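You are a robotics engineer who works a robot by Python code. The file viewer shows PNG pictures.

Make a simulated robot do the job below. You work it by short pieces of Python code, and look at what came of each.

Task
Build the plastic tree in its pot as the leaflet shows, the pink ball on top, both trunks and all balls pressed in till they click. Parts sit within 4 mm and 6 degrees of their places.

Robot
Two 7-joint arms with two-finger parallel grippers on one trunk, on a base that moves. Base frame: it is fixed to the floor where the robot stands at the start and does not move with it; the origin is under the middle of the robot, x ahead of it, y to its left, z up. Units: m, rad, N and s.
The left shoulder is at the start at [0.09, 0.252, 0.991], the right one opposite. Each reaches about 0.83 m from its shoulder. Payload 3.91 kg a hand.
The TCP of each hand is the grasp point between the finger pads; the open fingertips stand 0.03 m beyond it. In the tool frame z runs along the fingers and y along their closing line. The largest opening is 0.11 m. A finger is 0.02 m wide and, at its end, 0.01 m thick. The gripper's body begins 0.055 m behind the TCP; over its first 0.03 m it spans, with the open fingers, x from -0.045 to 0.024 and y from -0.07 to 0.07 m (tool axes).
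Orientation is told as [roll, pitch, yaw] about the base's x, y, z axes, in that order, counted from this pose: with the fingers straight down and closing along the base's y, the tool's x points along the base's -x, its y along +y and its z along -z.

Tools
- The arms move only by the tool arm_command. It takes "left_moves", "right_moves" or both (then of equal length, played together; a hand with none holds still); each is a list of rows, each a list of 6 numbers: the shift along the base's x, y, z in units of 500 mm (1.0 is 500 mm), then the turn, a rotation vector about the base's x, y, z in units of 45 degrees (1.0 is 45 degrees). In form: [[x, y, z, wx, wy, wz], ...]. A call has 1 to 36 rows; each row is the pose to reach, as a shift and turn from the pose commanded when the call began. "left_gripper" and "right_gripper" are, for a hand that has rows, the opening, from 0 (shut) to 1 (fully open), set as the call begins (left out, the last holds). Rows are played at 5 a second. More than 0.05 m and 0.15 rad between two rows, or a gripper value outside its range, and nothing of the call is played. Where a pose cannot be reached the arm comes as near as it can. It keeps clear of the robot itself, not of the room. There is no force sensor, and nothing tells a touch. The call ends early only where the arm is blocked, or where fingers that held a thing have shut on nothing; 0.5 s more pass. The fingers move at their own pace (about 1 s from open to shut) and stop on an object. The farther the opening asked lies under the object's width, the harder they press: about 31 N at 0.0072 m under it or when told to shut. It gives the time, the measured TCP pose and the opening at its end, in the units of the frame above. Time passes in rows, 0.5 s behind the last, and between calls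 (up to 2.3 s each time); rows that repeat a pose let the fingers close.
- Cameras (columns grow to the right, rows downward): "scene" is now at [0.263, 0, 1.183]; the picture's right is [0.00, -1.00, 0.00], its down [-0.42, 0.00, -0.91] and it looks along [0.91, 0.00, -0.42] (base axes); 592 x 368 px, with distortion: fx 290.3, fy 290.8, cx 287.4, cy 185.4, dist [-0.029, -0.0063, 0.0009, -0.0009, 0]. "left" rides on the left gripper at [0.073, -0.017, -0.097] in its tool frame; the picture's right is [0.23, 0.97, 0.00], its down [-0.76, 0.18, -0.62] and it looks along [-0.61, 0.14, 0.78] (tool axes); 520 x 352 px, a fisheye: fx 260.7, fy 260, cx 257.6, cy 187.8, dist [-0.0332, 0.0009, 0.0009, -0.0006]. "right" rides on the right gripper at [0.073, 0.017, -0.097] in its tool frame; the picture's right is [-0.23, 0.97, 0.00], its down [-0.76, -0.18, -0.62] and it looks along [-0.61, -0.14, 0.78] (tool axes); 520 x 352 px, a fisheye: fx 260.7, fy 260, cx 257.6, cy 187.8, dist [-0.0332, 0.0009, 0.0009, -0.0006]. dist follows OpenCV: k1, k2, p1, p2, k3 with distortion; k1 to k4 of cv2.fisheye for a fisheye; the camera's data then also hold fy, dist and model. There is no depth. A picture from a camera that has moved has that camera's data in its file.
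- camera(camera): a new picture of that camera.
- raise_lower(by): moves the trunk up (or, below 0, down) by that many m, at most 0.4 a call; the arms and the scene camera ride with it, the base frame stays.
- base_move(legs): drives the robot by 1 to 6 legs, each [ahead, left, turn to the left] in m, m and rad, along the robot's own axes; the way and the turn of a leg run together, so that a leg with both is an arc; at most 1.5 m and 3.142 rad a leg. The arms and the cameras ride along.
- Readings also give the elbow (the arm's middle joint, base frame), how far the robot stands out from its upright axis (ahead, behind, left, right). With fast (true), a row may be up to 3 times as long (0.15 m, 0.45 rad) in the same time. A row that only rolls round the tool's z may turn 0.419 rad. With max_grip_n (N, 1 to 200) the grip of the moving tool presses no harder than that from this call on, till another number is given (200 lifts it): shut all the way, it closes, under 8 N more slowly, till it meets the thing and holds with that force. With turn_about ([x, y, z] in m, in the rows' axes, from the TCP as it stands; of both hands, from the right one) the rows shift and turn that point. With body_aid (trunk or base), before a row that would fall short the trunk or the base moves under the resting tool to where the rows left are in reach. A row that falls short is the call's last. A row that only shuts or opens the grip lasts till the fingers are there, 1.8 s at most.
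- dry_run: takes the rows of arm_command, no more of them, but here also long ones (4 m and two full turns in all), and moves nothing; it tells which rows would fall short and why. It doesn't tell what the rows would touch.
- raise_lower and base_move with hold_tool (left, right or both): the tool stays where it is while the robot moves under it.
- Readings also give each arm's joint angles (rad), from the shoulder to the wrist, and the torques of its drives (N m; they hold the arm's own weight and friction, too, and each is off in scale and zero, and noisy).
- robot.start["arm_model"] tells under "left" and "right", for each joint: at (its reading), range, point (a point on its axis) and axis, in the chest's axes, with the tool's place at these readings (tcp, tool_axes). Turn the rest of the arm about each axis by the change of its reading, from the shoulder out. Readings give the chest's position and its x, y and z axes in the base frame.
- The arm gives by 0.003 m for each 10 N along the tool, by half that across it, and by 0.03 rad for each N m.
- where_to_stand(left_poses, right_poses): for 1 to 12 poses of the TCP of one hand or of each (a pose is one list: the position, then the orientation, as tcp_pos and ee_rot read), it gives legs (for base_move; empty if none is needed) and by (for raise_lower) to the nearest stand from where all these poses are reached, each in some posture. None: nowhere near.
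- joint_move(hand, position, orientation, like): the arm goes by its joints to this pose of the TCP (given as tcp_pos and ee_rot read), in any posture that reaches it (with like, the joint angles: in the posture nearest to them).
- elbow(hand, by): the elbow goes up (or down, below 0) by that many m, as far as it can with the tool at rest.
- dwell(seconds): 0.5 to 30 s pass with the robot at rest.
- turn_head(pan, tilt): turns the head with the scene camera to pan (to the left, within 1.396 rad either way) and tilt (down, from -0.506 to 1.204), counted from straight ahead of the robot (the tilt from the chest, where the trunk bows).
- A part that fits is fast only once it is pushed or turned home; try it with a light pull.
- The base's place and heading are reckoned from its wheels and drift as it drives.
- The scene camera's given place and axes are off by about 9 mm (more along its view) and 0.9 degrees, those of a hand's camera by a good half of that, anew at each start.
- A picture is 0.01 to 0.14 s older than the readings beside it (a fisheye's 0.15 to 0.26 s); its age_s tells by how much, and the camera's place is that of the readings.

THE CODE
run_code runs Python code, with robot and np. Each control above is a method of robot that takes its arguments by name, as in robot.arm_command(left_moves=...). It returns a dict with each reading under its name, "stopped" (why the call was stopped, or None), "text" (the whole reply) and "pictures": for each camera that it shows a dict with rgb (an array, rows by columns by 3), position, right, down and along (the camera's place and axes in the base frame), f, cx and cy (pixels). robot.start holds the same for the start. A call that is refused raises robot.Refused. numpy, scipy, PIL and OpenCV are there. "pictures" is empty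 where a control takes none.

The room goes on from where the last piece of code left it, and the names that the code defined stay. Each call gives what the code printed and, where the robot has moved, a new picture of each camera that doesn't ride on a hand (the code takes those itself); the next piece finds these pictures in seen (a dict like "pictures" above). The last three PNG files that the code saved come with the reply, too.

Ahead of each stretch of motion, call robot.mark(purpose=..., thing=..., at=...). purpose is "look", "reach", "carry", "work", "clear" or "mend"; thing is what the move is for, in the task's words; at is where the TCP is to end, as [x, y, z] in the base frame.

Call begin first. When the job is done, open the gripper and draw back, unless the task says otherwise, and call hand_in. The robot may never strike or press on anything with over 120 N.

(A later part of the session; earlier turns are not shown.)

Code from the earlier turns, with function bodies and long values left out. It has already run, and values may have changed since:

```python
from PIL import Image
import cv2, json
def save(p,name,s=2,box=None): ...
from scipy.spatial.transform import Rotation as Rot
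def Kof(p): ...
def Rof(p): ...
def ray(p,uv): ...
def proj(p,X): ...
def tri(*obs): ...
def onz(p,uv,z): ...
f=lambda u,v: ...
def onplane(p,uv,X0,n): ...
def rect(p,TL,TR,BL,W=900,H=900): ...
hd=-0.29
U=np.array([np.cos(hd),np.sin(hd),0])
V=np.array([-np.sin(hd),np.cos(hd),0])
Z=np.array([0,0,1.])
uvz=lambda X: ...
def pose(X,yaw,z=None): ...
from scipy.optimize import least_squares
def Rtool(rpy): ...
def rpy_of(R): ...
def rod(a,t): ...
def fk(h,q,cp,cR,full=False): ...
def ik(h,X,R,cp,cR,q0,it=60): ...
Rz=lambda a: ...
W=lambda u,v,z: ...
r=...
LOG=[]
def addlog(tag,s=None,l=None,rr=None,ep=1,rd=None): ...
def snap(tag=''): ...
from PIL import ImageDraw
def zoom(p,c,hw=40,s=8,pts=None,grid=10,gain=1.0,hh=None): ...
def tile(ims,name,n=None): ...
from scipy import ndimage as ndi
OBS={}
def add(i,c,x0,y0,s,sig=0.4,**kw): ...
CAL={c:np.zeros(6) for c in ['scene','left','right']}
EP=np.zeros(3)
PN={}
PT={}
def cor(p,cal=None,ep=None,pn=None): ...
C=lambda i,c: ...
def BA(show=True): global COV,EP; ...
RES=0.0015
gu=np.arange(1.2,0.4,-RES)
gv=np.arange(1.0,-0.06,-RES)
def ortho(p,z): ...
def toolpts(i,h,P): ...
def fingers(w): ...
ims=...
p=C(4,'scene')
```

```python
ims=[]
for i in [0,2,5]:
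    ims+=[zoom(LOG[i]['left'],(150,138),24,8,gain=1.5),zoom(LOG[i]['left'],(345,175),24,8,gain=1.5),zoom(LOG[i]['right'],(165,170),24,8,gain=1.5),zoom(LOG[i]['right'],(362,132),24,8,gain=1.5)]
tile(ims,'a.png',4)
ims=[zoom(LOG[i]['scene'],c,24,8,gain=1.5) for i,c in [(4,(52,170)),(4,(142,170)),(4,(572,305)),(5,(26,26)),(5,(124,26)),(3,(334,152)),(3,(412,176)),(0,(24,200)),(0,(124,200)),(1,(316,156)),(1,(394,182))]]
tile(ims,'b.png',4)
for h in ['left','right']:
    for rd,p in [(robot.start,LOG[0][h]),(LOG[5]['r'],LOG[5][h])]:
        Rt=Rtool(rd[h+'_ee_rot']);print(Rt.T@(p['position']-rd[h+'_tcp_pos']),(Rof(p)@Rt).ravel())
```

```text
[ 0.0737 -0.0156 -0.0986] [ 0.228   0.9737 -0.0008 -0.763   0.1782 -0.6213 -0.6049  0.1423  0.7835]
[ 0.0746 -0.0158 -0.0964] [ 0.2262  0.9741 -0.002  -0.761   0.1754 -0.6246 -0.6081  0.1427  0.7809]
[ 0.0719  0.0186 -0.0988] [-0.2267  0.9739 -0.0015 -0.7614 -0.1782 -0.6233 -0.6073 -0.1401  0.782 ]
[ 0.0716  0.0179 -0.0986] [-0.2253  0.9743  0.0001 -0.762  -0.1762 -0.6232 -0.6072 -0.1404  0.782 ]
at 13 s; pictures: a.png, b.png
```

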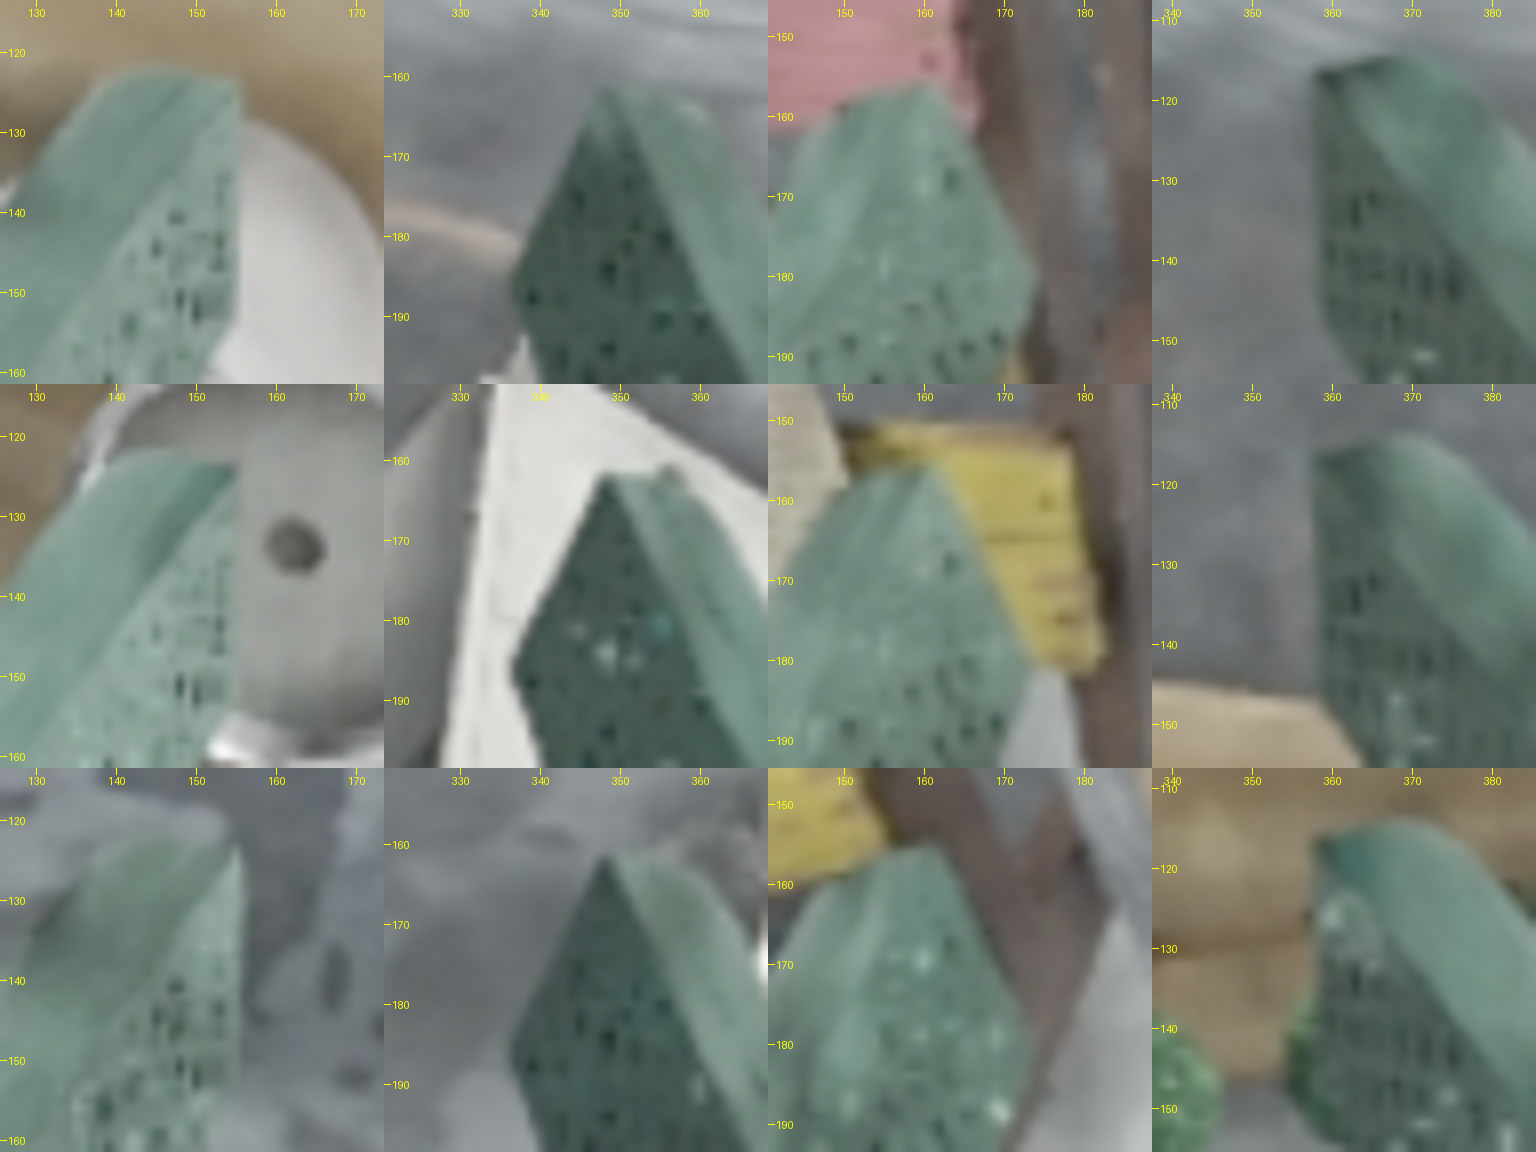

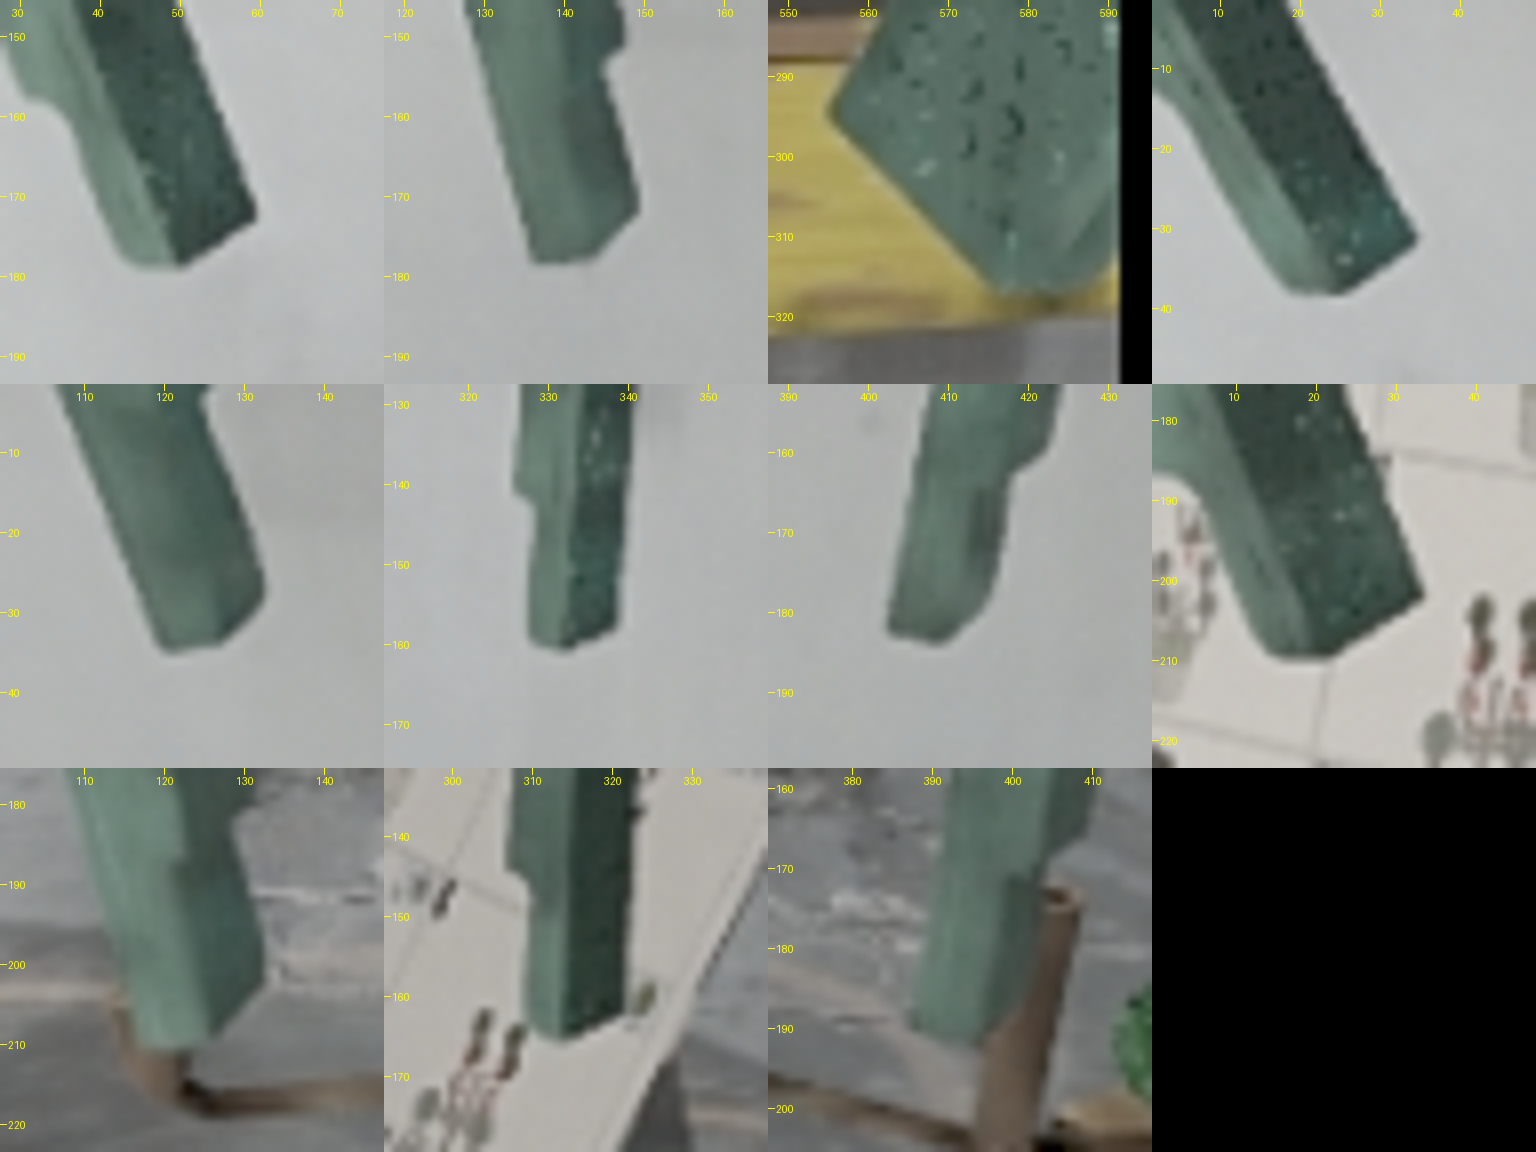

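```python
for h in ['left','right']: print(LOG[3][h]['position']-LOG[5][h]['position'],LOG[3][h]['along']-LOG[5][h]['along'],repr(LOG[5][h]['position'].tolist()))
def orth(M): u,s,v=np.linalg.svd(M);return u@v
TC={'left':(np.array([.073,-.017,-.0973]),orth(np.array([[.2266,.974,0],[-.7618,.1772,-.6231],[-.6069,.1412,.7821]]))),
    'right':(np.array([.073,.017,-.0973]),orth(np.array([[-.2266,.974,0],[-.7618,-.1772,-.6231],[-.6069,-.1412,.7821]])))}
def tool_from(p):
    t,Rc=TC[p['cam']];Rt=orth(Rof(p).T@Rc);return p['position']-Rt@t,Rt
def TP(i,h): return tool_from(cor(LOG[i][h],cal=np.zeros(6)))
TOBS=[]  # (pic id, hand pic id, sx, sy, width, uv, sig)
def addt(pic,hp,w,sig,L):
    for sx,sy,u,v in L: TOBS.append((pic,hp,sx,sy,w,np.array([u,v]),sig))
addt((5,'left'),(5,'left'),.11,.5,[(1,-1,155.3,123.3),(-1,-1,155.5,152.8),(1,1,348.2,161.2),(-1,1,336.1,186)])
addt((5,'right'),(5,'right'),.11,.5,[(1,-1,161.5,155),(-1,-1,174.2,180),(1,1,357.4,116.2),(-1,1,358,146.5)])
addt((4,'scene'),(5,'left'),.11,.5,[(1,1,50.2,179.2),(-1,1,60,172.6),(1,-1,135.9,178.7)])
addt((4,'scene'),(5,'right'),.11,.8,[(-1,-1,554.6,294.8),(1,-1,576.3,317.5)])
addt((5,'scene'),(5,'left'),.11,.5,[(1,1,25.3,38.6),(-1,1,34.9,31.4),(1,-1,119.8,35.4)])
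addt((3,'scene'),(5,'left'),.11,.5,[(1,1,332,161),(-1,1,338.8,158),(1,-1,402.2,183)])
addt((0,'scene'),(0,'left'),.11,.5,[(1,1,21.8,210.2),(-1,1,34,202.2),(1,-1,116.7,210.6)])
addt((1,'scene'),(0,'left'),.11,.5,[(1,1,314.2,165.7),(-1,1,321.8,162.3),(1,-1,387.3,190.7)])
G=np.array([.01,0,.03]);ZT=np.array([.76]);PNS=np.r_[[.0003]*3,[.001]*3]
def BA(show=True,its=6,only=None):
    global EP,G,ZT
    from collections import Counter
    cnt=Counter(k[0] for k in OBS);names=sorted(n for n in cnt if cnt[n]>=2)
    ks=[k for k in OBS if cnt[k[0]]>=2];pics=sorted({k[1:] for k in ks}|{t[0] for t in TOBS}|{t[1] for t in TOBS});ni={n:i for i,n in enumerate(names)};pi={p:i for i,p in enumerate(pics)}
    by={pc:[k for k in ks if k[1:]==pc] for pc in pics};by={k:v for k,v in by.items() if v}
    dat={pc:(np.array([ni[k[0]] for k in by[pc]]),np.array([OBS[k][0] for k in by[pc]]),np.array([OBS[k][1] for k in by[pc]])) for pc in by}
    for n in names:
        if n not in PT: PT[n]=tri(*[(C(*k[1:]),OBS[k][0]) for k in ks if k[0]==n])[0]
    cams=['scene','left','right'];o1=25;o2=o1+6*len(pics)
    x=np.r_[np.concatenate([CAL[c] for c in cams]),EP,G,ZT,np.concatenate([PN.get(pc,np.zeros(6)) for pc in pics]),np.concatenate([PT[n] for n in names])]
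    sg=np.r_[.005,.005,.008,[.01]*3,([.003]*3+[.006]*3)*2,.01,.01,.02,.001,.0007,.003,1,np.concatenate([PNS for pc in pics])]
    mu=np.zeros(o2);mu[21:25]=[.01,0,.03,.76]
    def cm(x,pc,cal=True,pn=True):
        ci=cams.index(pc[1]);j=pi[pc];return cor(LOG[pc[0]][pc[1]],x[6*ci:6*ci+6]*cal,x[18:21],x[o1+6*j:o1+6*j+6]*pn)
    def rs(x,pc):
        ii,uv,s=dat[pc];return ((proj(cm(x,pc),x[o2:].reshape(-1,3)[ii]).reshape(-1,2)-uv)/s[:,None]).ravel()
    tg={}
    for t in TOBS: tg.setdefault(t[:2],[]).append(t)
    def rt(x,key):
        t0,Rt=tool_from(cm(x,key[1],cal=False));L=tg[key]
        X=t0+np.array([[t[2]*x[21],t[3]*(t[4]/2+x[22]),x[23]] for t in L])@Rt.T
        return ((proj(cm(x,key[0]),X).reshape(-1,2)-np.array([t[5] for t in L]))/np.array([t[6] for t in L])[:,None]).ravel()
    N=len(x);pl=[o2+3*ni[n]+2 for n in names if n.startswith('_t')]
    for it in range(its):
        H=np.zeros((N,N));g=np.zeros(N);H[range(o2),range(o2)]=1/sg**2;g[:o2]=(x[:o2]-mu)/sg**2
        def acc(J,r0):
            w=np.repeat(1/(1+(r0.reshape(-1,2)**2).sum(1)/(5 if it>1 else 300)),2)
            nz=np.where(np.abs(J).sum(0)>0)[0];Jn=J[:,nz];H[np.ix_(nz,nz)]+=Jn.T@(Jn*w[:,None]);g[nz]+=Jn.T@(w*r0)
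        for k in pl:
            w=1/.0005**2;e=x[k]-x[24];H[k,k]+=w;H[24,24]+=w;H[k,24]-=w;H[24,k]-=w;g[k]+=w*e;g[24]-=w*e
        for pc in by:
            j=pi[pc];r0=rs(x,pc);ci=cams.index(pc[1]);ii=dat[pc][0];J=np.zeros((len(r0),N))
            for k in range(6):
                y=x.copy();y[6*ci+k]+=1e-6;J[:,6*ci+k]=J[:,o1+6*j+k]=(rs(y,pc)-r0)/1e-6
            for k in range(3):
                if LOG[pc[0]][pc[1]]['ep']==0: y=x.copy();y[18+k]+=1e-6;J[:,18+k]=(rs(y,pc)-r0)/1e-6
                y=x.copy();y[o2+k::3]+=1e-6;J[np.arange(len(r0)),o2+3*np.repeat(ii,2)+k]=(rs(y,pc)-r0)/1e-6
            acc(J,r0)
        for key in tg:
            r0=rt(x,key);J=np.zeros((len(r0),N));ci=cams.index(key[0][1])
            for k in set(list(range(6*ci,6*ci+6))+[21,22,23]+[o1+6*pi[p]+a for p in key for a in range(6)]):
                y=x.copy();y[k]+=1e-6;J[:,k]=(rt(y,key)-r0)/1e-6
            acc(J,r0)
        x=x-np.linalg.solve(H+1e-1*np.eye(N),g)
    sd=np.sqrt(np.diag(np.linalg.inv(H+1e-1*np.eye(N))))
    for i,c in enumerate(cams):CAL[c]=x[6*i:6*i+6];print(c,(CAL[c]*1000).round(1),(sd[6*i:6*i+6]*1000).round(1))
    EP=x[18:21];G=x[21:24];ZT=x[24:25];print('ep',EP,'G',G,'ZT',ZT,sd[24])
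    for j,pc in enumerate(pics): PN[pc]=x[o1+6*j:o1+6*j+6]
    for pc in by:
        e=np.linalg.norm(rs(x,pc).reshape(-1,2),axis=1)*dat[pc][2]
        if show: print(pc,len(e),'med %.2f'%np.median(e),[(k[0],round(float(v),1)) for k,v in zip(by[pc],e) if v>1.0 and k[0][0]!='_'],(PN[pc]*1000).round(1))
    if show: print('tool',[np.abs(rt(x,k)).max().round(1).item() for k in tg])
    for n in names:
        PT[n]=x[o2+3*ni[n]:o2+3*ni[n]+3]
        if n[0]!='_' and (n in only if only is not None else show):print(n,uvz(PT[n]),(sd[o2+3*ni[n]:o2+3*ni[n]+3]*1000).round(1))
BA(False)
def patch(p,X,n,res=.001):
    a=(np.arange(2*n+1)-n)*res;vv,uu=np.meshgrid(a,a);P=X+uu.reshape(-1,1)*U+vv.reshape(-1,1)*V
    dd=X-p['position']
    if dd@p['along']/np.linalg.norm(dd)<(.55 if p['model']=='fisheye' else .63): return None
    u=proj(p,P).reshape(2*n+1,2*n+1,2).astype(np.float32);Hh,Ww=p['rgb'].shape[:2]
    if u.min()<1 or u[...,0].max()>Ww-2 or u[...,1].max()>Hh-2: return None
    g=np.log(cv2.remap(p['rgb'].astype(np.float32).mean(2),u[...,0],u[...,1],cv2.INTER_CUBIC).clip(0)+10)
    return ndi.gaussian_filter(g,1.5)-ndi.gaussian_filter(g,7)
def ncc(T,S):
    m=cv2.matchTemplate(S,T,cv2.TM_CCOEFF_NORMED);j,i=np.unravel_index(m.argmax(),m.shape)
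    if min(i,j)<1 or i>=m.shape[1]-1 or j>=m.shape[0]-1: return None
    gx=(m[j,i+1]-m[j,i-1])/2;gy=(m[j+1,i]-m[j-1,i])/2
    Hs=np.array([[m[j,i+1]+m[j,i-1]-2*m[j,i],(m[j+1,i+1]+m[j-1,i-1]-m[j+1,i-1]-m[j-1,i+1])/4],[0,m[j+1,i]+m[j-1,i]-2*m[j,i]]]);Hs[1,0]=Hs[0,1]
    ev=-np.linalg.eigvalsh(Hs).max()
    if ev<1e-4: return None
    return np.array([i,j])-np.linalg.solve(Hs,[gx,gy])-(np.array(m.shape[::-1])-1)/2,m[j,i],ev
TPL={}
for u in np.arange(.43,1.21,.04):
  for v in np.arange(0,1.0,.04):
    if (.54<u<.91 and v<.61) or (.5<u<.76 and v>.62) or np.hypot(u-.92,v-.68)<.1 or np.hypot(u-1.05,v-.5)<.09 or (u>1.1 and v<.32) or np.hypot(u-1.02,v-.92)<.1: continue
    X=W(u,v,ZT[0])
    for ref in ([(5,'scene')] if u>.55 else [(0,'left')]):
        T=patch(C(*ref),X,30)
        if T is not None and .008<T[10:-10,10:-10].std()<.09:
            n='_t%d_%d'%(round(u*100),round(v*100));TPL[n]=(X,T[10:-10,10:-10].copy(),ref);OBS[(n,)+ref]=(proj(C(*ref),X),.4);PT[n]=X
def texmatch(i,c):
    p=C(i,c);k=0
    for n,(X,T,ref) in TPL.items():
        if ref==(i,c): continue
        S=patch(p,X,27)
        if S is None: continue
        o=ncc(T,S)
        if o and o[1]>.8 and o[2]>.012: OBS[(n,i,c)]=(proj(p,X+.001*(o[0][0]*V+o[0][1]*U)),.4);k+=1
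    return k
print(len(TPL),[texmatch(i,c) for i in range(6) for c in ['scene','left','right'] if c in LOG[i] and not(i==3 and c!='scene')])
BA()
```

```text
[-0.0017 -0.0013  0.0005] [0.0009 0.0011 0.0006] [0.8826, 0.3242, 1.2959]
[-0.0013 -0.0004  0.0004] [0.0004 0.0001 0.0003] [0.5901, 0.0502, 1.298]
scene [-3.6  3.5 -2.6 -7.7  0.2 -2.3] [0.9 1.3 0.8 2.1 1.9 1.1]
left [ 3.2 -2.3  1.  -2.4 -0.2  2.3] [0.5 0.9 1.1 2.6 2.6 1.7]
right [-1.6  1.3  4.4 -0.7  6.8 -7.5] [0.4 0.8 1.1 2.6 2.  1.6]
ep [-0.0068 -0.0029  0.0082] G [0.0096 0.0009 0.0291] ZT [0.76] 0.9534625892455924
168 [18, 0, 1, 35, 53, 57, 12, 38, 60, 0, 56, 33]
scene [-4.2  3.8 -2.8 -7.8  2.3 -2.2] [0.5 1.  0.7 0.9 1.1 0.8]
left [ 3.7 -2.5  0.8 -1.5 -2.8  1.4] [0.3 0.7 0.9 1.3 1.  1.1]
right [-1.5  1.   4.7  0.   6.7 -9.4] [0.3 0.7 0.9 1.4 1.1 1.1]
ep [-0.0059 -0.0026  0.0105] G [0.0096 0.0011 0.0299] ZT [0.7512] 0.0013328338177437133
(0, 'left') 45 med 0.07 [] [-0.3  0.2  0.2 -1.  -1.1  0.1]
(0, 'right') 1 med 0.46 [] [-0.   0.   0.1 -0.2 -0.5  0.1]
(0, 'scene') 33 med 0.13 [] [-0.  -0.2 -0.1  0.7 -0.6  0.4]
(1, 'scene') 35 med 0.08 [] [-0.  -0.  -0.1  0.4 -0.3  0.2]
(2, 'left') 74 med 0.10 [] [ 0.2 -0.2 -0.1  1.4  0.2 -0.1]
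(2, 'right') 12 med 0.19 [] [ 0.1 -0.2 -0.1  1.4  1.1 -0.8]
(2, 'scene') 53 med 0.10 [] [ 0.1 -0.   0.1  0.2 -0.1  0.7]
(3, 'scene') 38 med 0.09 [] [-0.   0.2  0.  -1.  -0.1  0.6]
(4, 'scene') 60 med 0.10 [] [-0.1 -0.1  0.2 -0.5 -0.1 -0.6]
(5, 'left') 64 med 0.09 [] [ 0.   0.3 -0.1 -0.9  0.7 -0.1]
(5, 'right') 54 med 0.18 [] [-0.1 -0.2  0.1 -0.6 -0.4  0.3]
(5, 'scene') 97 med 0.10 [] [ 0.1  0.1 -0.1  0.1  1.2 -1.3]
tool [1.2, 1.2, 0.9, 1.3, 1.0, 0.9, 1.7, 0.6]
FL [0.5724 0.5781 0.7701] [1.6 1.8 3.8]
FR [ 0.5742 -0.0147  0.7632] [0.8 2.5 3.9]
LT [0.6937 0.4886 0.9299] [1.5 0.8 2.3]
La [0.6302 0.5496 0.9021] [1.4 1.2 2.7]
Lb [0.6317 0.4256 0.9011] [0.8 0.6 1.7]
Lc [0.7548 0.4252 0.9017] [1.1 0.5 1.7]
Ld [0.7555 0.5499 0.9004] [1.3 0.7 1.9]
UT [0.7342 0.1389 0.9101] [1.  0.9 1.7]
Ua [0.6964 0.1764 0.8753] [0.8 0.7 1.7]
Ub [0.6962 0.1001 0.8747] [0.8 1.  1.8]
Uc [0.7724 0.1008 0.875 ] [1.2 1.1 1.9]
Ud [0.7712 0.1769 0.8768] [1.2 0.9 2.1]
b0 [0.8542 0.5376 0.8215] [1.6 0.7 2.1]
b1 [0.8544 0.4638 0.8208] [2.2 0.7 2.9]
b2 [0.8541 0.3899 0.8212] [1.7 0.7 2.2]
b3 [0.8534 0.3164 0.8226] [1.4 0.7 2. ]
b4 [0.8557 0.2487 0.8132] [1.5 0.9 2.2]
b5 [0.855  0.1908 0.8148] [1.9 1.4 3.2]
b6 [0.8543 0.133  0.8144] [3.  2.5 5. ]
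b7 [0.855  0.075  0.8142] [1.5 1.4 2.3]
b8 [0.8547 0.017  0.8137] [1.4 1.6 2.1]
disc [0.641  0.0439 0.7898] [0.8 1.  1.8]
pot [0.6615 0.2973 0.848 ] [0.8 0.6 1.8]
at 13 s; pictures: none, as the robot has not moved
```

```python
def circ(X,R,n=36,ax=Z):
    a=np.arange(n)*2*np.pi/n;e1=np.cross(ax,V);e1/=np.linalg.norm(e1);e2=np.cross(ax,e1)
    return X+R*(np.cos(a)[:,None]*e1+np.sin(a)[:,None]*e2)
def sph(p,X,R,n=36):
    d=X-p['position'];D=np.linalg.norm(d);d=d/D
    return circ(X-d*R*R/D,R*np.sqrt(1-R*R/D/D),n,d)
def lab(p):
    if 'lab' not in LOG[p['id'][0]][p['id'][1]]:
        LOG[p['id'][0]][p['id'][1]]['lab']=cv2.cvtColor(p['rgb'].astype(np.float32)/255,cv2.COLOR_RGB2Lab)
    return LOG[p['id'][0]][p['id'][1]]['lab']
def samp(im,u):
    u=np.asarray(u);return np.stack([ndi.map_coordinates(im[...,k],[u[...,1],u[...,0]],order=1,mode='nearest') for k in range(im.shape[2])],-1)
def edges(p,u,nrm,rng=2.5,wt=(1,1.5,1.5)):
    t=np.arange(-rng,rng+.01,.1);P=u[:,None]+t[None,:,None]*nrm[:,None];L=lab(p)
    g=np.linalg.norm((samp(L,P+.7*nrm[:,None])-samp(L,P-.7*nrm[:,None]))*wt,axis=2);g=ndi.gaussian_filter1d(g,3,axis=1,mode='nearest')
    k=g.argmax(1);s=g.max(1)*((k>0)&(k<len(t)-1));return u+t[k][:,None]*nrm,s
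def fitcurve(pics,fn,x0,rng=(3,2,1.5),wt=(1,1.5,1.5),thr=3,mask=None):
    x=np.array(x0,float)
    for rg in rng:
        D=[]
        for p in pics:
            u=proj(p,fn(p,x));t=np.roll(u,-1,0)-np.roll(u,1,0);n=np.c_[t[:,1],-t[:,0]];n/=np.linalg.norm(n,axis=1)[:,None]
            e,s=edges(p,u,n,rg,wt);w=np.clip(s/thr-.5,0,1)
            if mask is not None: w=w*mask(p,u)
            D.append((p,e,n,w))
        o=least_squares(lambda y:np.concatenate([((proj(p,fn(p,y))-e)*n).sum(1)*w for p,e,n,w in D]),x,loss='cauchy',f_scale=.4,x_scale=.001);x=o.x
    return x,np.median(np.abs(o.fun[o.fun!=0])).round(2)
pics=[C(5,'scene'),C(5,'right'),C(2,'left'),C(0,'scene'),C(2,'right')]
cf=lambda p,x:circ(x[:3],x[3],60)
FIT={}
for n,x0 in dict(dhole=np.r_[PT['disc'],.0095],hub=np.r_[PT['disc'],.019],drim=np.r_[PT['disc']-.024*Z,.05],phole=np.r_[PT['pot'],.008],prim_in=np.r_[PT['pot']+.012*Z,.053],prim=np.r_[PT['pot']+.012*Z,.06]).items():
    x,e=fitcurve(pics,cf,x0);FIT[n]=x;print(n,uvz(x[:3]),x[3].round(4),e)
ims=[]
for n,ks in [('disc',['dhole','hub','drim']),('pot',['phole','prim_in','prim'])]:
    for p in pics[:4]: ims.append(zoom(p,proj(p,PT[n]),42,4,[proj(p,cf(p,FIT[k]))[::2] for k in ks],gain=1.3,grid=0))
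tile(ims,'a.png',4)
def side(p,X,hw=.04,z0=-.17,z1=.02,res=.00025,ax=Z,gain=1.5,marks=None):
    d=X-p['position'];e=np.cross(d,ax);e/=np.linalg.norm(e)
    a=np.arange(-hw,hw,res);b=np.arange(z1,z0,-res);aa,bb=np.meshgrid(a,b)
    u=proj(p,X+aa.reshape(-1,1)*e+bb.reshape(-1,1)*ax).reshape(len(b),len(a),2).astype(np.float32)
    im=cv2.remap(p['rgb'],u[...,0],u[...,1],cv2.INTER_CUBIC);im=Image.fromarray((255*(im/255.)**(1/gain)).astype(np.uint8));D=ImageDraw.Draw(im)
    for k in range(int(np.ceil(z0*100)),int(z1*100)+1):
        y=(z1-k/100)/res;D.line([0,y,8,y],fill='yellow');D.text((10,y-5),str(k*10),fill='yellow');D.line([hw/res-2,y,hw/res+2,y],fill='red')
    for k in range(-int(hw*100),int(hw*100)+1):
        x=(hw+k/100)/res;D.line([x,0,x,8],fill='yellow')
    return im
tile([side(C(*k),PT[n],.03,-.19) for n,k in [('LT',(0,'scene')),('LT',(1,'scene')),('LT',(2,'left')),('LT',(0,'left')),('UT',(0,'scene')),('UT',(5,'scene'))]],'b.png')
tile([side(C(*k),PT[n],.035,-.08,.04) for n,k in [('b2',(0,'scene')),('b3',(0,'scene')),('b2',(1,'scene')),('b7',(0,'scene')),('b8',(0,'scene'))]],'c.png')
```

```text
dhole [0.6425 0.0436 0.7873] 0.0098 0.28
hub [0.6411 0.0432 0.7898] 0.0201 0.19
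drim [0.6412 0.0434 0.7653] 0.0534 0.21
phole [0.6616 0.2974 0.8475] 0.0077 0.2
prim_in [0.6615 0.2972 0.8607] 0.0549 0.18
prim [0.6614 0.2972 0.861 ] 0.061 0.2
at 13 s; pictures: a.png, b.png, c.png
```

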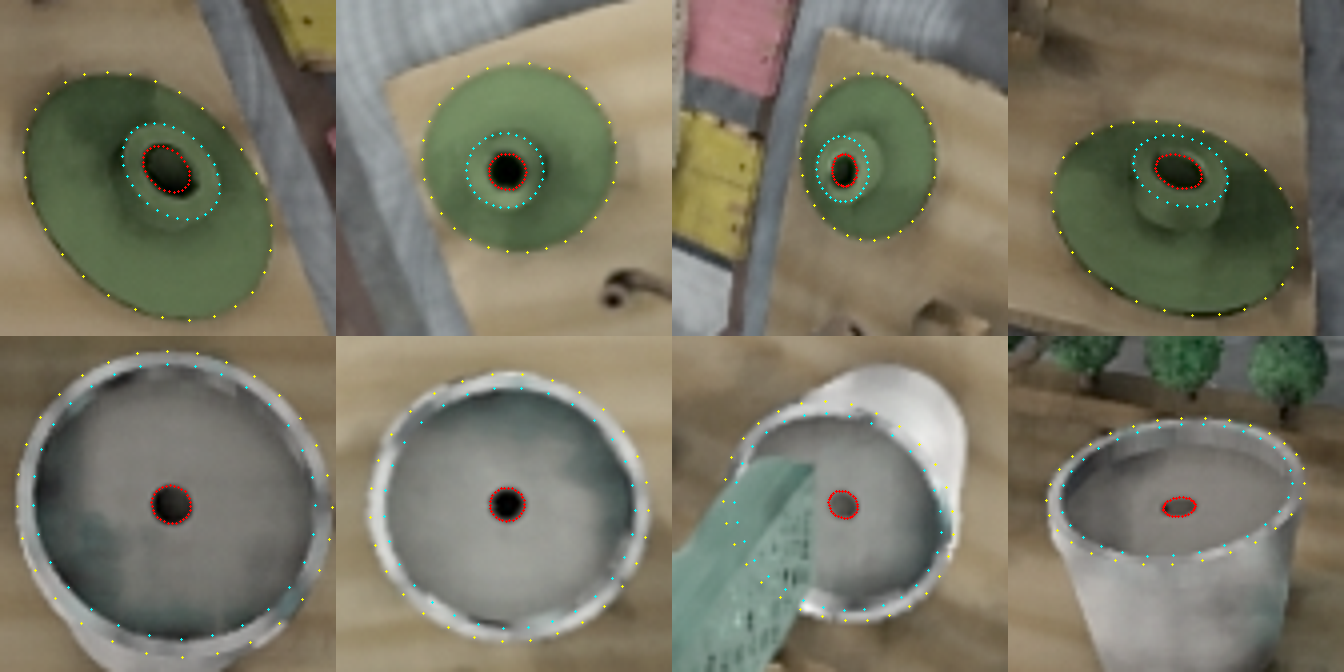

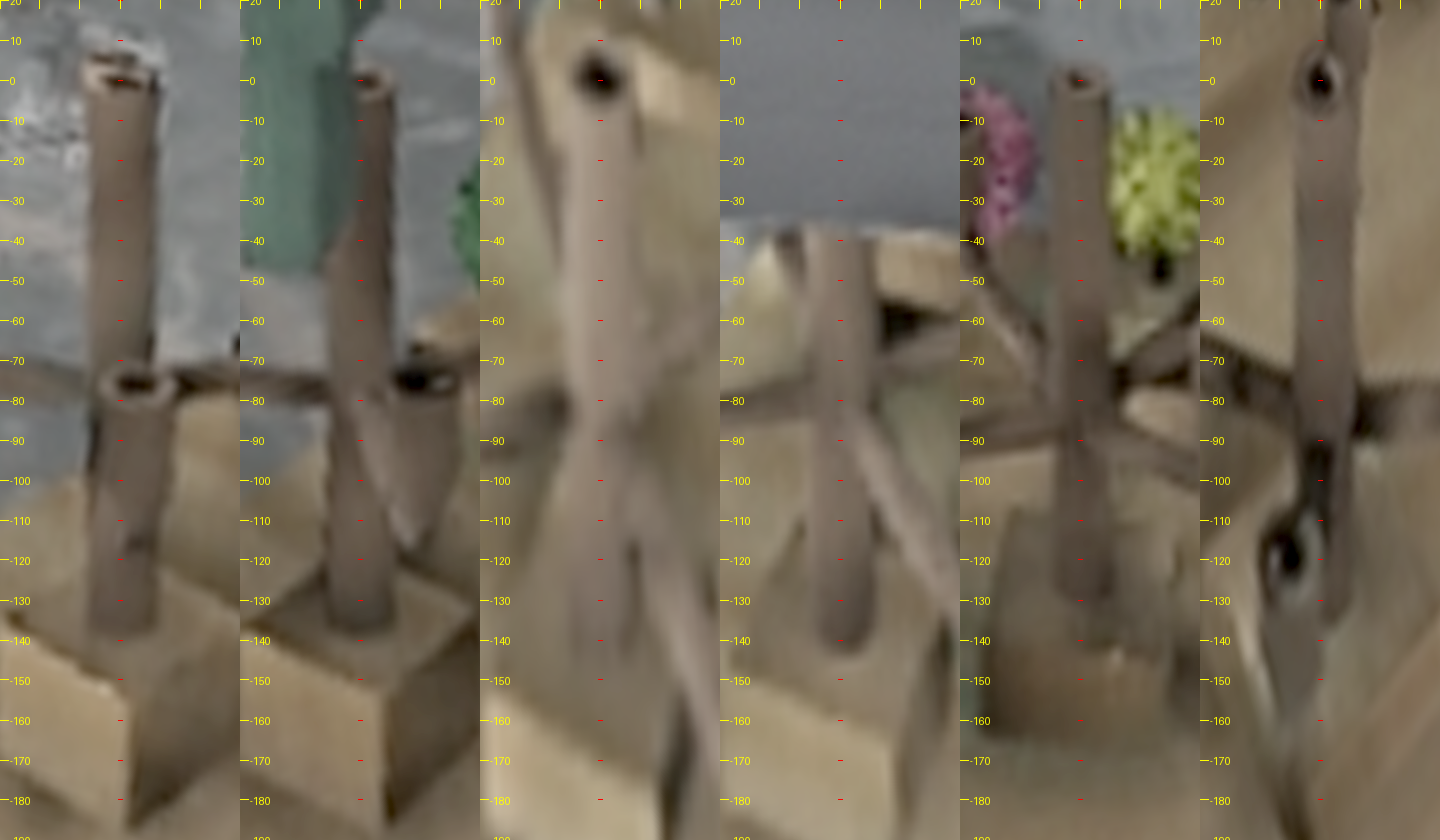

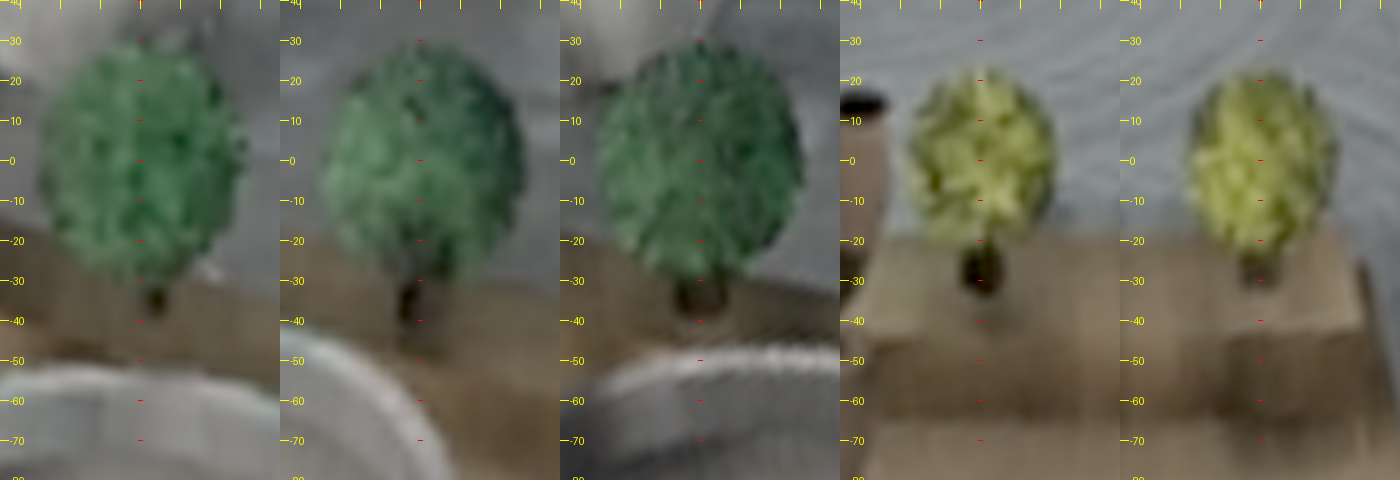

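```python
from scipy.interpolate import CubicSpline
def Ry(deg): return Rtool([0,0,hd+np.radians(deg)])
CMD={}
def meas(h): return np.array(r[h+'_tcp_pos']),Rtool(r[h+'_ee_rot'])
for h in ['left','right']: CMD[h]=TP(5,h)
def poly(pts,blend=0.04):
    pts=[np.array(p,float) for p in pts];out=[pts[0]]
    for a,b,c in zip(pts[:-2],pts[1:-1],pts[2:]):
        la,lc=np.linalg.norm(b-a),np.linalg.norm(c-b)
        p0=b+(a-b)/la*min(blend,la*.5);p2=b+(c-b)/lc*min(blend,lc*.5)
        out+=[(1-t)**2*p0+2*t*(1-t)*b+t*t*p2 for t in np.linspace(0,1,12)]
    out.append(pts[-1]);out=np.array(out);s=np.r_[0,np.cumsum(np.linalg.norm(np.diff(out,axis=0),axis=1))]
    return out,s
def mkrows(spec,step=.04,n=None,blend=.04):
    # spec: hand -> (waypoints, R or None, (s0,s1) span of the turn)
    D={};need=2
    for h,sp in spec.items():
        wp,R=sp[:2];span=sp[2] if len(sp)>2 else (0,1)
        P,s=poly([CMD[h][0]]+list(wp),blend);rv=np.zeros(3) if R is None else Rot.from_matrix(R@CMD[h][1].T).as_rotvec()
        D[h]=(P,s,rv,span);need=max(need,int(np.ceil(1.5*s[-1]/step)),int(np.ceil(1.5*np.linalg.norm(rv)/(span[1]-span[0])/.14)))
    n=n or need;t=np.arange(1,n+1)/n;e=3*t*t-2*t**3;rows={}
    for h,(P,s,rv,span) in D.items():
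        X=np.c_[[np.interp(e*s[-1],s,P[:,k]) for k in range(3)]].T;a=np.clip((e-span[0])/(span[1]-span[0]),0,1)
        rows[h]=np.c_[(X-CMD[h][0])/.5,a[:,None]*rv/(np.pi/4)]
    return rows
def state(h):
    X,R=meas(h);print(h,'uvz',uvz(X),'cmd-meas mm',(1000*uvz(CMD[h][0]-X)).round(1),'rot deg',np.degrees(np.array(r[h+'_ee_rot'])-[0,0,hd]).round(2),'w',r[h+'_width'],'q',r[h+'_joint angles'],'tau',r[h+'_joint torques'])
def go(spec,grip={},step=.04,n=None,blend=.04,**kw):
    global r
    rows=mkrows(spec,step,n,blend);a={h+'_moves':rows[h].tolist() for h in rows};a.update({h+'_gripper':float(g/.11) for h,g in grip.items()})
    r=robot.arm_command(**a,**kw)
    extra=r['text'].split('head pan, tilt')[-1].split('\n')[1:]
    if r['stopped'] or extra: print('!!',r['stopped'],extra)
    for h in rows:
        l=rows[h][-1];CMD[h]=(CMD[h][0]+l[:3]*.5,Rot.from_rotvec(l[3:]*np.pi/4).as_matrix()@CMD[h][1])
        if r['stopped']: CMD[h]=meas(h)
        state(h)
    return not r['stopped']
def dry(spec,**k):
    rows=mkrows(spec,**k);o=robot.dry_run(**{h+'_moves':rows[h].tolist() for h in rows});return o['text']
def mark(p,t,X): robot.mark(purpose=p,thing=t,at=[round(float(v),4) for v in X])
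pu,pv=.6615,.2973
for h,P,y in [('left',(pu-.087,pv,1.0),-90),('left',(pu-.087,pv,1.05),-90),('left',(pu-.087,pv,1.05),-45),('left',(pu,pv-.087,1.05),-90),('left',(pu,pv,1.06),-90),('left',(pu,pv,1.06),-45),('right',(pu-.054,pv,1.15),-90),('right',(pu-.054,pv,1.15),0),('right',(pu-.054,pv,1.15),40),('right',(pu,pv+.054,1.15),0),('right',(pu,pv,1.19),0),('right',(pu,pv,.89),0),('left',(pu-.054,pv,1.15),-90),('left',(pu,pv,1.19),-90)]:
    print(h,P,y,dry({h:([W(*P)],Ry(y))}))
```

```text
left (0.5745, 0.2973, 1.0) -90 every row is in reach
left (0.5745, 0.2973, 1.05) -90 every row is in reach
left (0.5745, 0.2973, 1.05) -45 every row is in reach
left (0.6615, 0.21030000000000001, 1.05) -90 left hand would fall short: row 13, 14, 15, 16, 17 (row 13: the arm would meet the other arm; short by 0.004 m and 0.017 rad; the last pose is in reach with the trunk moved by 0.05 m; with body_aid the robot looks for a place from which the rows are in reach)
left (0.6615, 0.2973, 1.06) -90 every row is in reach
left (0.6615, 0.2973, 1.06) -45 every row is in reach
right (0.6074999999999999, 0.2973, 1.15) -90 every row is in reach
right (0.6074999999999999, 0.2973, 1.15) 0 every row is in reach
right (0.6074999999999999, 0.2973, 1.15) 40 every row is in reach
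right (0.6615, 0.3513, 1.15) 0 every row is in reach
right (0.6615, 0.2973, 1.19) 0 every row is in reach
right (0.6615, 0.2973, 0.89) 0 every row is in reach
left (0.6074999999999999, 0.2973, 1.15) -90 every row is in reach
left (0.6615, 0.2973, 1.19) -90 every row is in reach
at 13 s; pictures: scene
```

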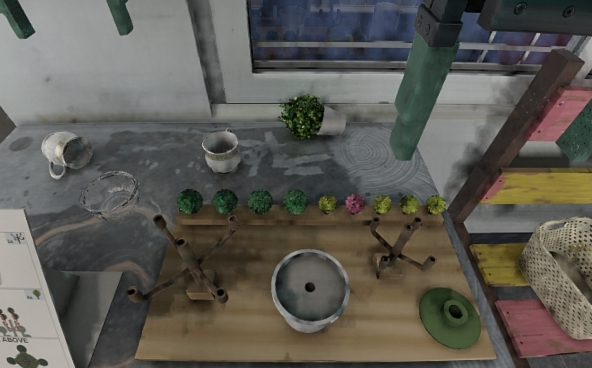

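```python
hub=W(.6412,.0433,.7898)
spec={'right':([hub+.075*Z],Ry(30))}
print(dry({'right':([hub+.015*Z],Ry(30))}))
mark('reach','green disc',hub+.016*Z)
go(spec,{'right':.062})
d=snap('above disc');i=len(LOG)-1
p=C(i,'right');t,Rt=TP(i,'right');print(uvz(t),np.degrees(rpy_of(Rt)-[0,0,hd]))
def full(p,pts=None,s=2,gain=1.3):
    H,Wd=p['rgb'].shape[:2];return zoom(p,(Wd//2,H//2),Wd//2,s,pts,grid=50,hh=H//2,gain=gain)
full(p,[proj(p,cf(p,FIT[k])) for k in ['dhole','hub','drim']]+[proj(p,[PT[n] for n in PT if n[0]!='_'])],3).save('a.png')
```

```text
every row is in reach
right uvz [0.6409 0.0432 0.865 ] cmd-meas mm [ 0.3  0.1 -0.2] rot deg [ 0.06  0.11 29.91] w 0.0618 q [1.81, 1.201, -1.627, 2.33, -1.812, 1.436, -2.513] tau [9.37, 2.05, 6.75, 0.01, -0.14, -0.16, -0.16]
snap 6 above disc
[0.6422 0.045  0.8652] [ 0.1014  0.1701 29.8913]
at 16 s; pictures: scene, a.png
```

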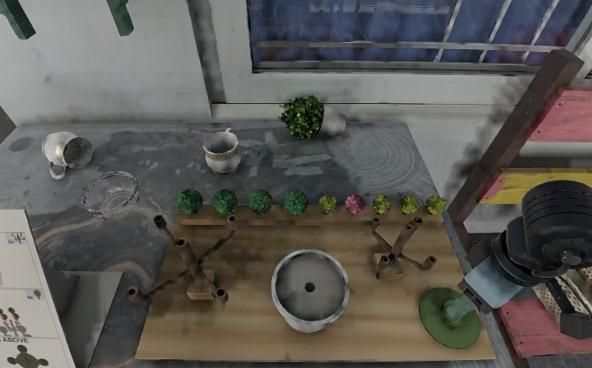

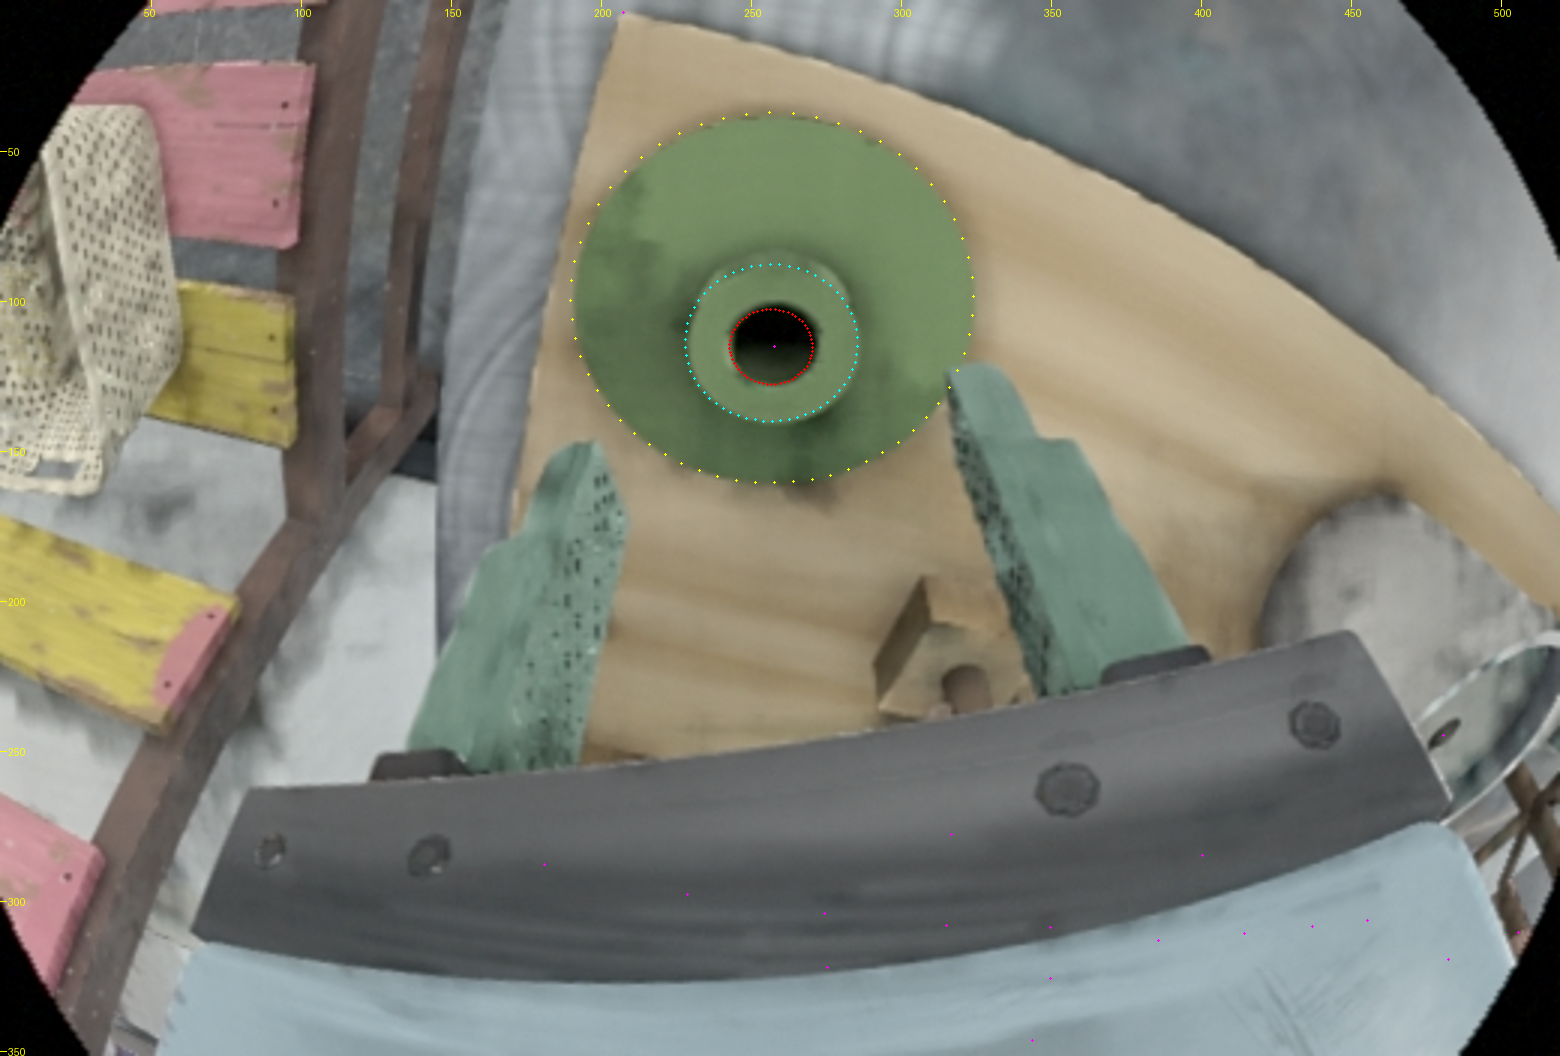

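```python
x,e=fitcurve([p],lambda p,x:circ(np.r_[x[:2],.7898],x[2],60),np.r_[hub[:2],.0102]);print(uvz(np.r_[x[:2],0]),x[2],e)
OBS[('disc',6,'right')]=(proj(p,np.r_[x[:2],.7898]),.3)
def grip(h,w,**kw):
    global r
    r=robot.arm_command(**{h+'_moves':[[0]*6],h+'_gripper':float(w/.11)},**kw)
    if r['stopped']:print('!!',r['stopped'])
    state(h)
tgt=np.r_[x[:2],.8055]
go({'right':([CMD['right'][0]+tgt-t],None)},step=.025)
grip('right',0,max_grip_n=20)
d=snap('disc gripped');i=len(LOG)-1
p=C(i,'right');t,Rt=TP(i,'right');print(uvz(t),np.degrees(rpy_of(Rt)-[0,0,hd]))
full(p,[proj(p,cf(p,FIT[k])) for k in ['dhole','hub','drim']],2).save('a.png')
```

```text
[0.6407 0.044  0.    ] 0.01021987734193893 0.21
right uvz [0.6362 0.0405 0.8022] cmd-meas mm [3.5 1.7 2.9] rot deg [ 0.06  0.11 29.91] w 0.0618 q [1.726, 1.171, -1.738, 2.265, -1.963, 1.309, -2.505] tau [9.03, 2.09, 6.65, 0.77, -0.09, -0.21, -0.15]
right uvz [0.6356 0.0417 0.8036] cmd-meas mm [4.1 0.5 1.5] rot deg [ 0.    0.11 29.91] w 0.0392 q [1.726, 1.171, -1.737, 2.267, -1.965, 1.312, -2.501] tau [8.21, 2.24, 5.42, 0.49, -0.04, -0.28, -0.16]
snap 7 disc gripped
[0.6373 0.0416 0.8045] [-0.1675  0.08   29.8124]
at 19 s; pictures: scene, a.png
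```

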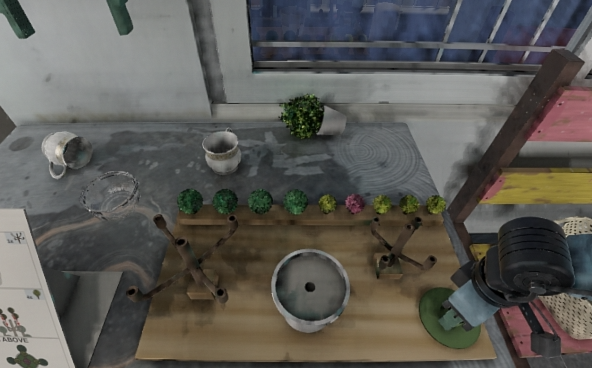

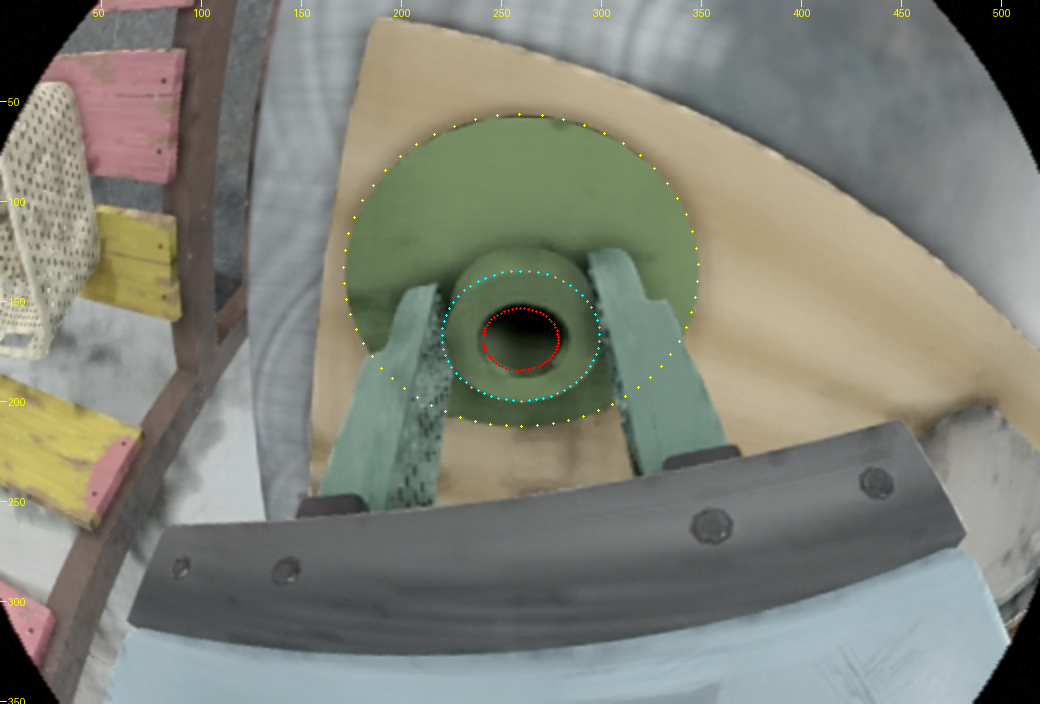

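```python
for k in [5,6,7]:
    rd=LOG[k]['r'];print(rd['chest position'],rd['chest axes'][0],rd['robot x, y, heading'],LOG[k]['scene']['position'],LOG[k]['scene']['along'],rd['left_tcp_pos'],LOG[k]['left']['position'])
    o=fk('right',rd['right_joint angles'],np.array(rd['chest position']),np.array(rd['chest axes']).T);print('   fk',uvz(o[0]),uvz(np.array(rd['right_tcp_pos'])),uvz(TP(k,'right')[0]))
for k in [6,7]:
    p=C(k,'right')
    x,e=fitcurve([p],lambda p,x:circ(np.r_[x[:2],.7898],x[2],60),np.r_[hub[:2],.0105]);print(uvz(np.r_[x[:2],0]),x[2],e)
    x,e=fitcurve([p],lambda p,x:circ(np.r_[x[:2],.7653],x[2],120),np.r_[hub[:2],.053]);print(uvz(np.r_[x[:2],0]),x[2],e)
    x,e=fitcurve([C(k,'scene')],lambda p,x:circ(np.r_[x[:2],.7653],.0534,120),np.r_[hub[:2]]);print('scene',uvz(np.r_[x[:2],0]),e)
print(np.abs(LOG[7]['scene']['rgb'].astype(float)-LOG[5]['scene']['rgb'])[:,:350].mean())
```

```text
[0.4079, 0.2221, 1.1465] [0.8564, -0.2521, -0.4505] [0.3671, 0.2402, -0.289] [0.5568 0.1782 1.299 ] [ 0.6398 -0.1894 -0.7449] [0.9583, 0.3178, 1.1993] [0.8826 0.3242 1.2959]
   fk [0.6229 0.199  1.2004] [0.6229 0.1989 1.1996] [0.6243 0.1998 1.2008]
[0.408, 0.2224, 1.1466] [0.8571, -0.2523, -0.4492] [0.3671, 0.2402, -0.289] [0.5564 0.1784 1.3   ] [ 0.6397 -0.1894 -0.7449] [0.9583, 0.3178, 1.1993] [0.8826 0.3242 1.2959]
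   fk [0.6406 0.0444 0.8638] [0.6409 0.0432 0.865 ] [0.6422 0.045  0.8652]
[0.4073, 0.2226, 1.1465] [0.8564, -0.2522, -0.4505] [0.3671, 0.2402, -0.289] [0.5566 0.1785 1.2988] [ 0.6399 -0.1896 -0.7447] [0.958, 0.318, 1.1993] [0.8823 0.3244 1.2959]
   fk [0.6361 0.0416 0.8042] [0.6356 0.0417 0.8036] [0.6373 0.0416 0.8045]
[0.6407 0.044  0.    ] 0.01021860500315916 0.21
[0.6418 0.0442 0.    ] 0.05321075748982592 0.11
scene [0.6404 0.0451 0.    ] 0.2
[0.6413 0.0438 0.    ] 0.011677898964079635 0.16
[0.6417 0.044  0.    ] 0.05338290590063307 0.19
scene [0.6404 0.0458 0.    ] 0.19
2.7560636645962733
at 19 s; pictures: none, as the robot has not moved
```

```python
t,Rt=TP(7,'right');dt=Rt.T@(W(.6416,.0441,.7653)-t);dax=Rt.T@Z
POT=W(.6615,.2973,.8475)
bias=np.array(r['right_tcp_pos'])-t
end=POT+(.876-.8475)*Z-Rt@dt+bias
mark('carry','green disc',end-.024*Z)
c0=CMD['right'][0]
go({'right':([c0+.165*Z-.008*U,np.r_[end[:2],c0[2]+.155],end],None)})
d=snap('disc over pot');i=len(LOG)-1
p=C(i,'right');t,Rt=TP(i,'right');print(uvz(t),np.degrees(rpy_of(Rt)-[0,0,hd]));dc=t+Rt@dt;print(uvz(dc))
ps=C(i,'scene')
full(p,[proj(p,cf(p,FIT[k])) for k in ['phole','prim_in','prim']]+[proj(p,circ(dc,.0534))],2).save('a.png')
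zoom(ps,proj(ps,POT),60,8,[proj(ps,cf(p,FIT[k])) for k in ['phole','prim_in','prim']]+[proj(ps,circ(dc,.0534))],gain=1.3).save('b.png')
```

```text
right uvz [0.6549 0.2927 0.9137] cmd-meas mm [0.7 2.2 0.6] rot deg [ 0.    0.11 29.91] w 0.0393 q [1.969, 0.375, -1.6, 2.077, -1.656, 1.557, -1.955] tau [15.42, 0.21, 8.02, -0.56, -0.1, -0.23, -0.15]
snap 8 disc over pot
[0.6555 0.2937 0.9145] [-0.1525  0.0519 29.9445]
[0.6598 0.2963 0.8752]
at 23 s; pictures: scene, a.png, b.png
```

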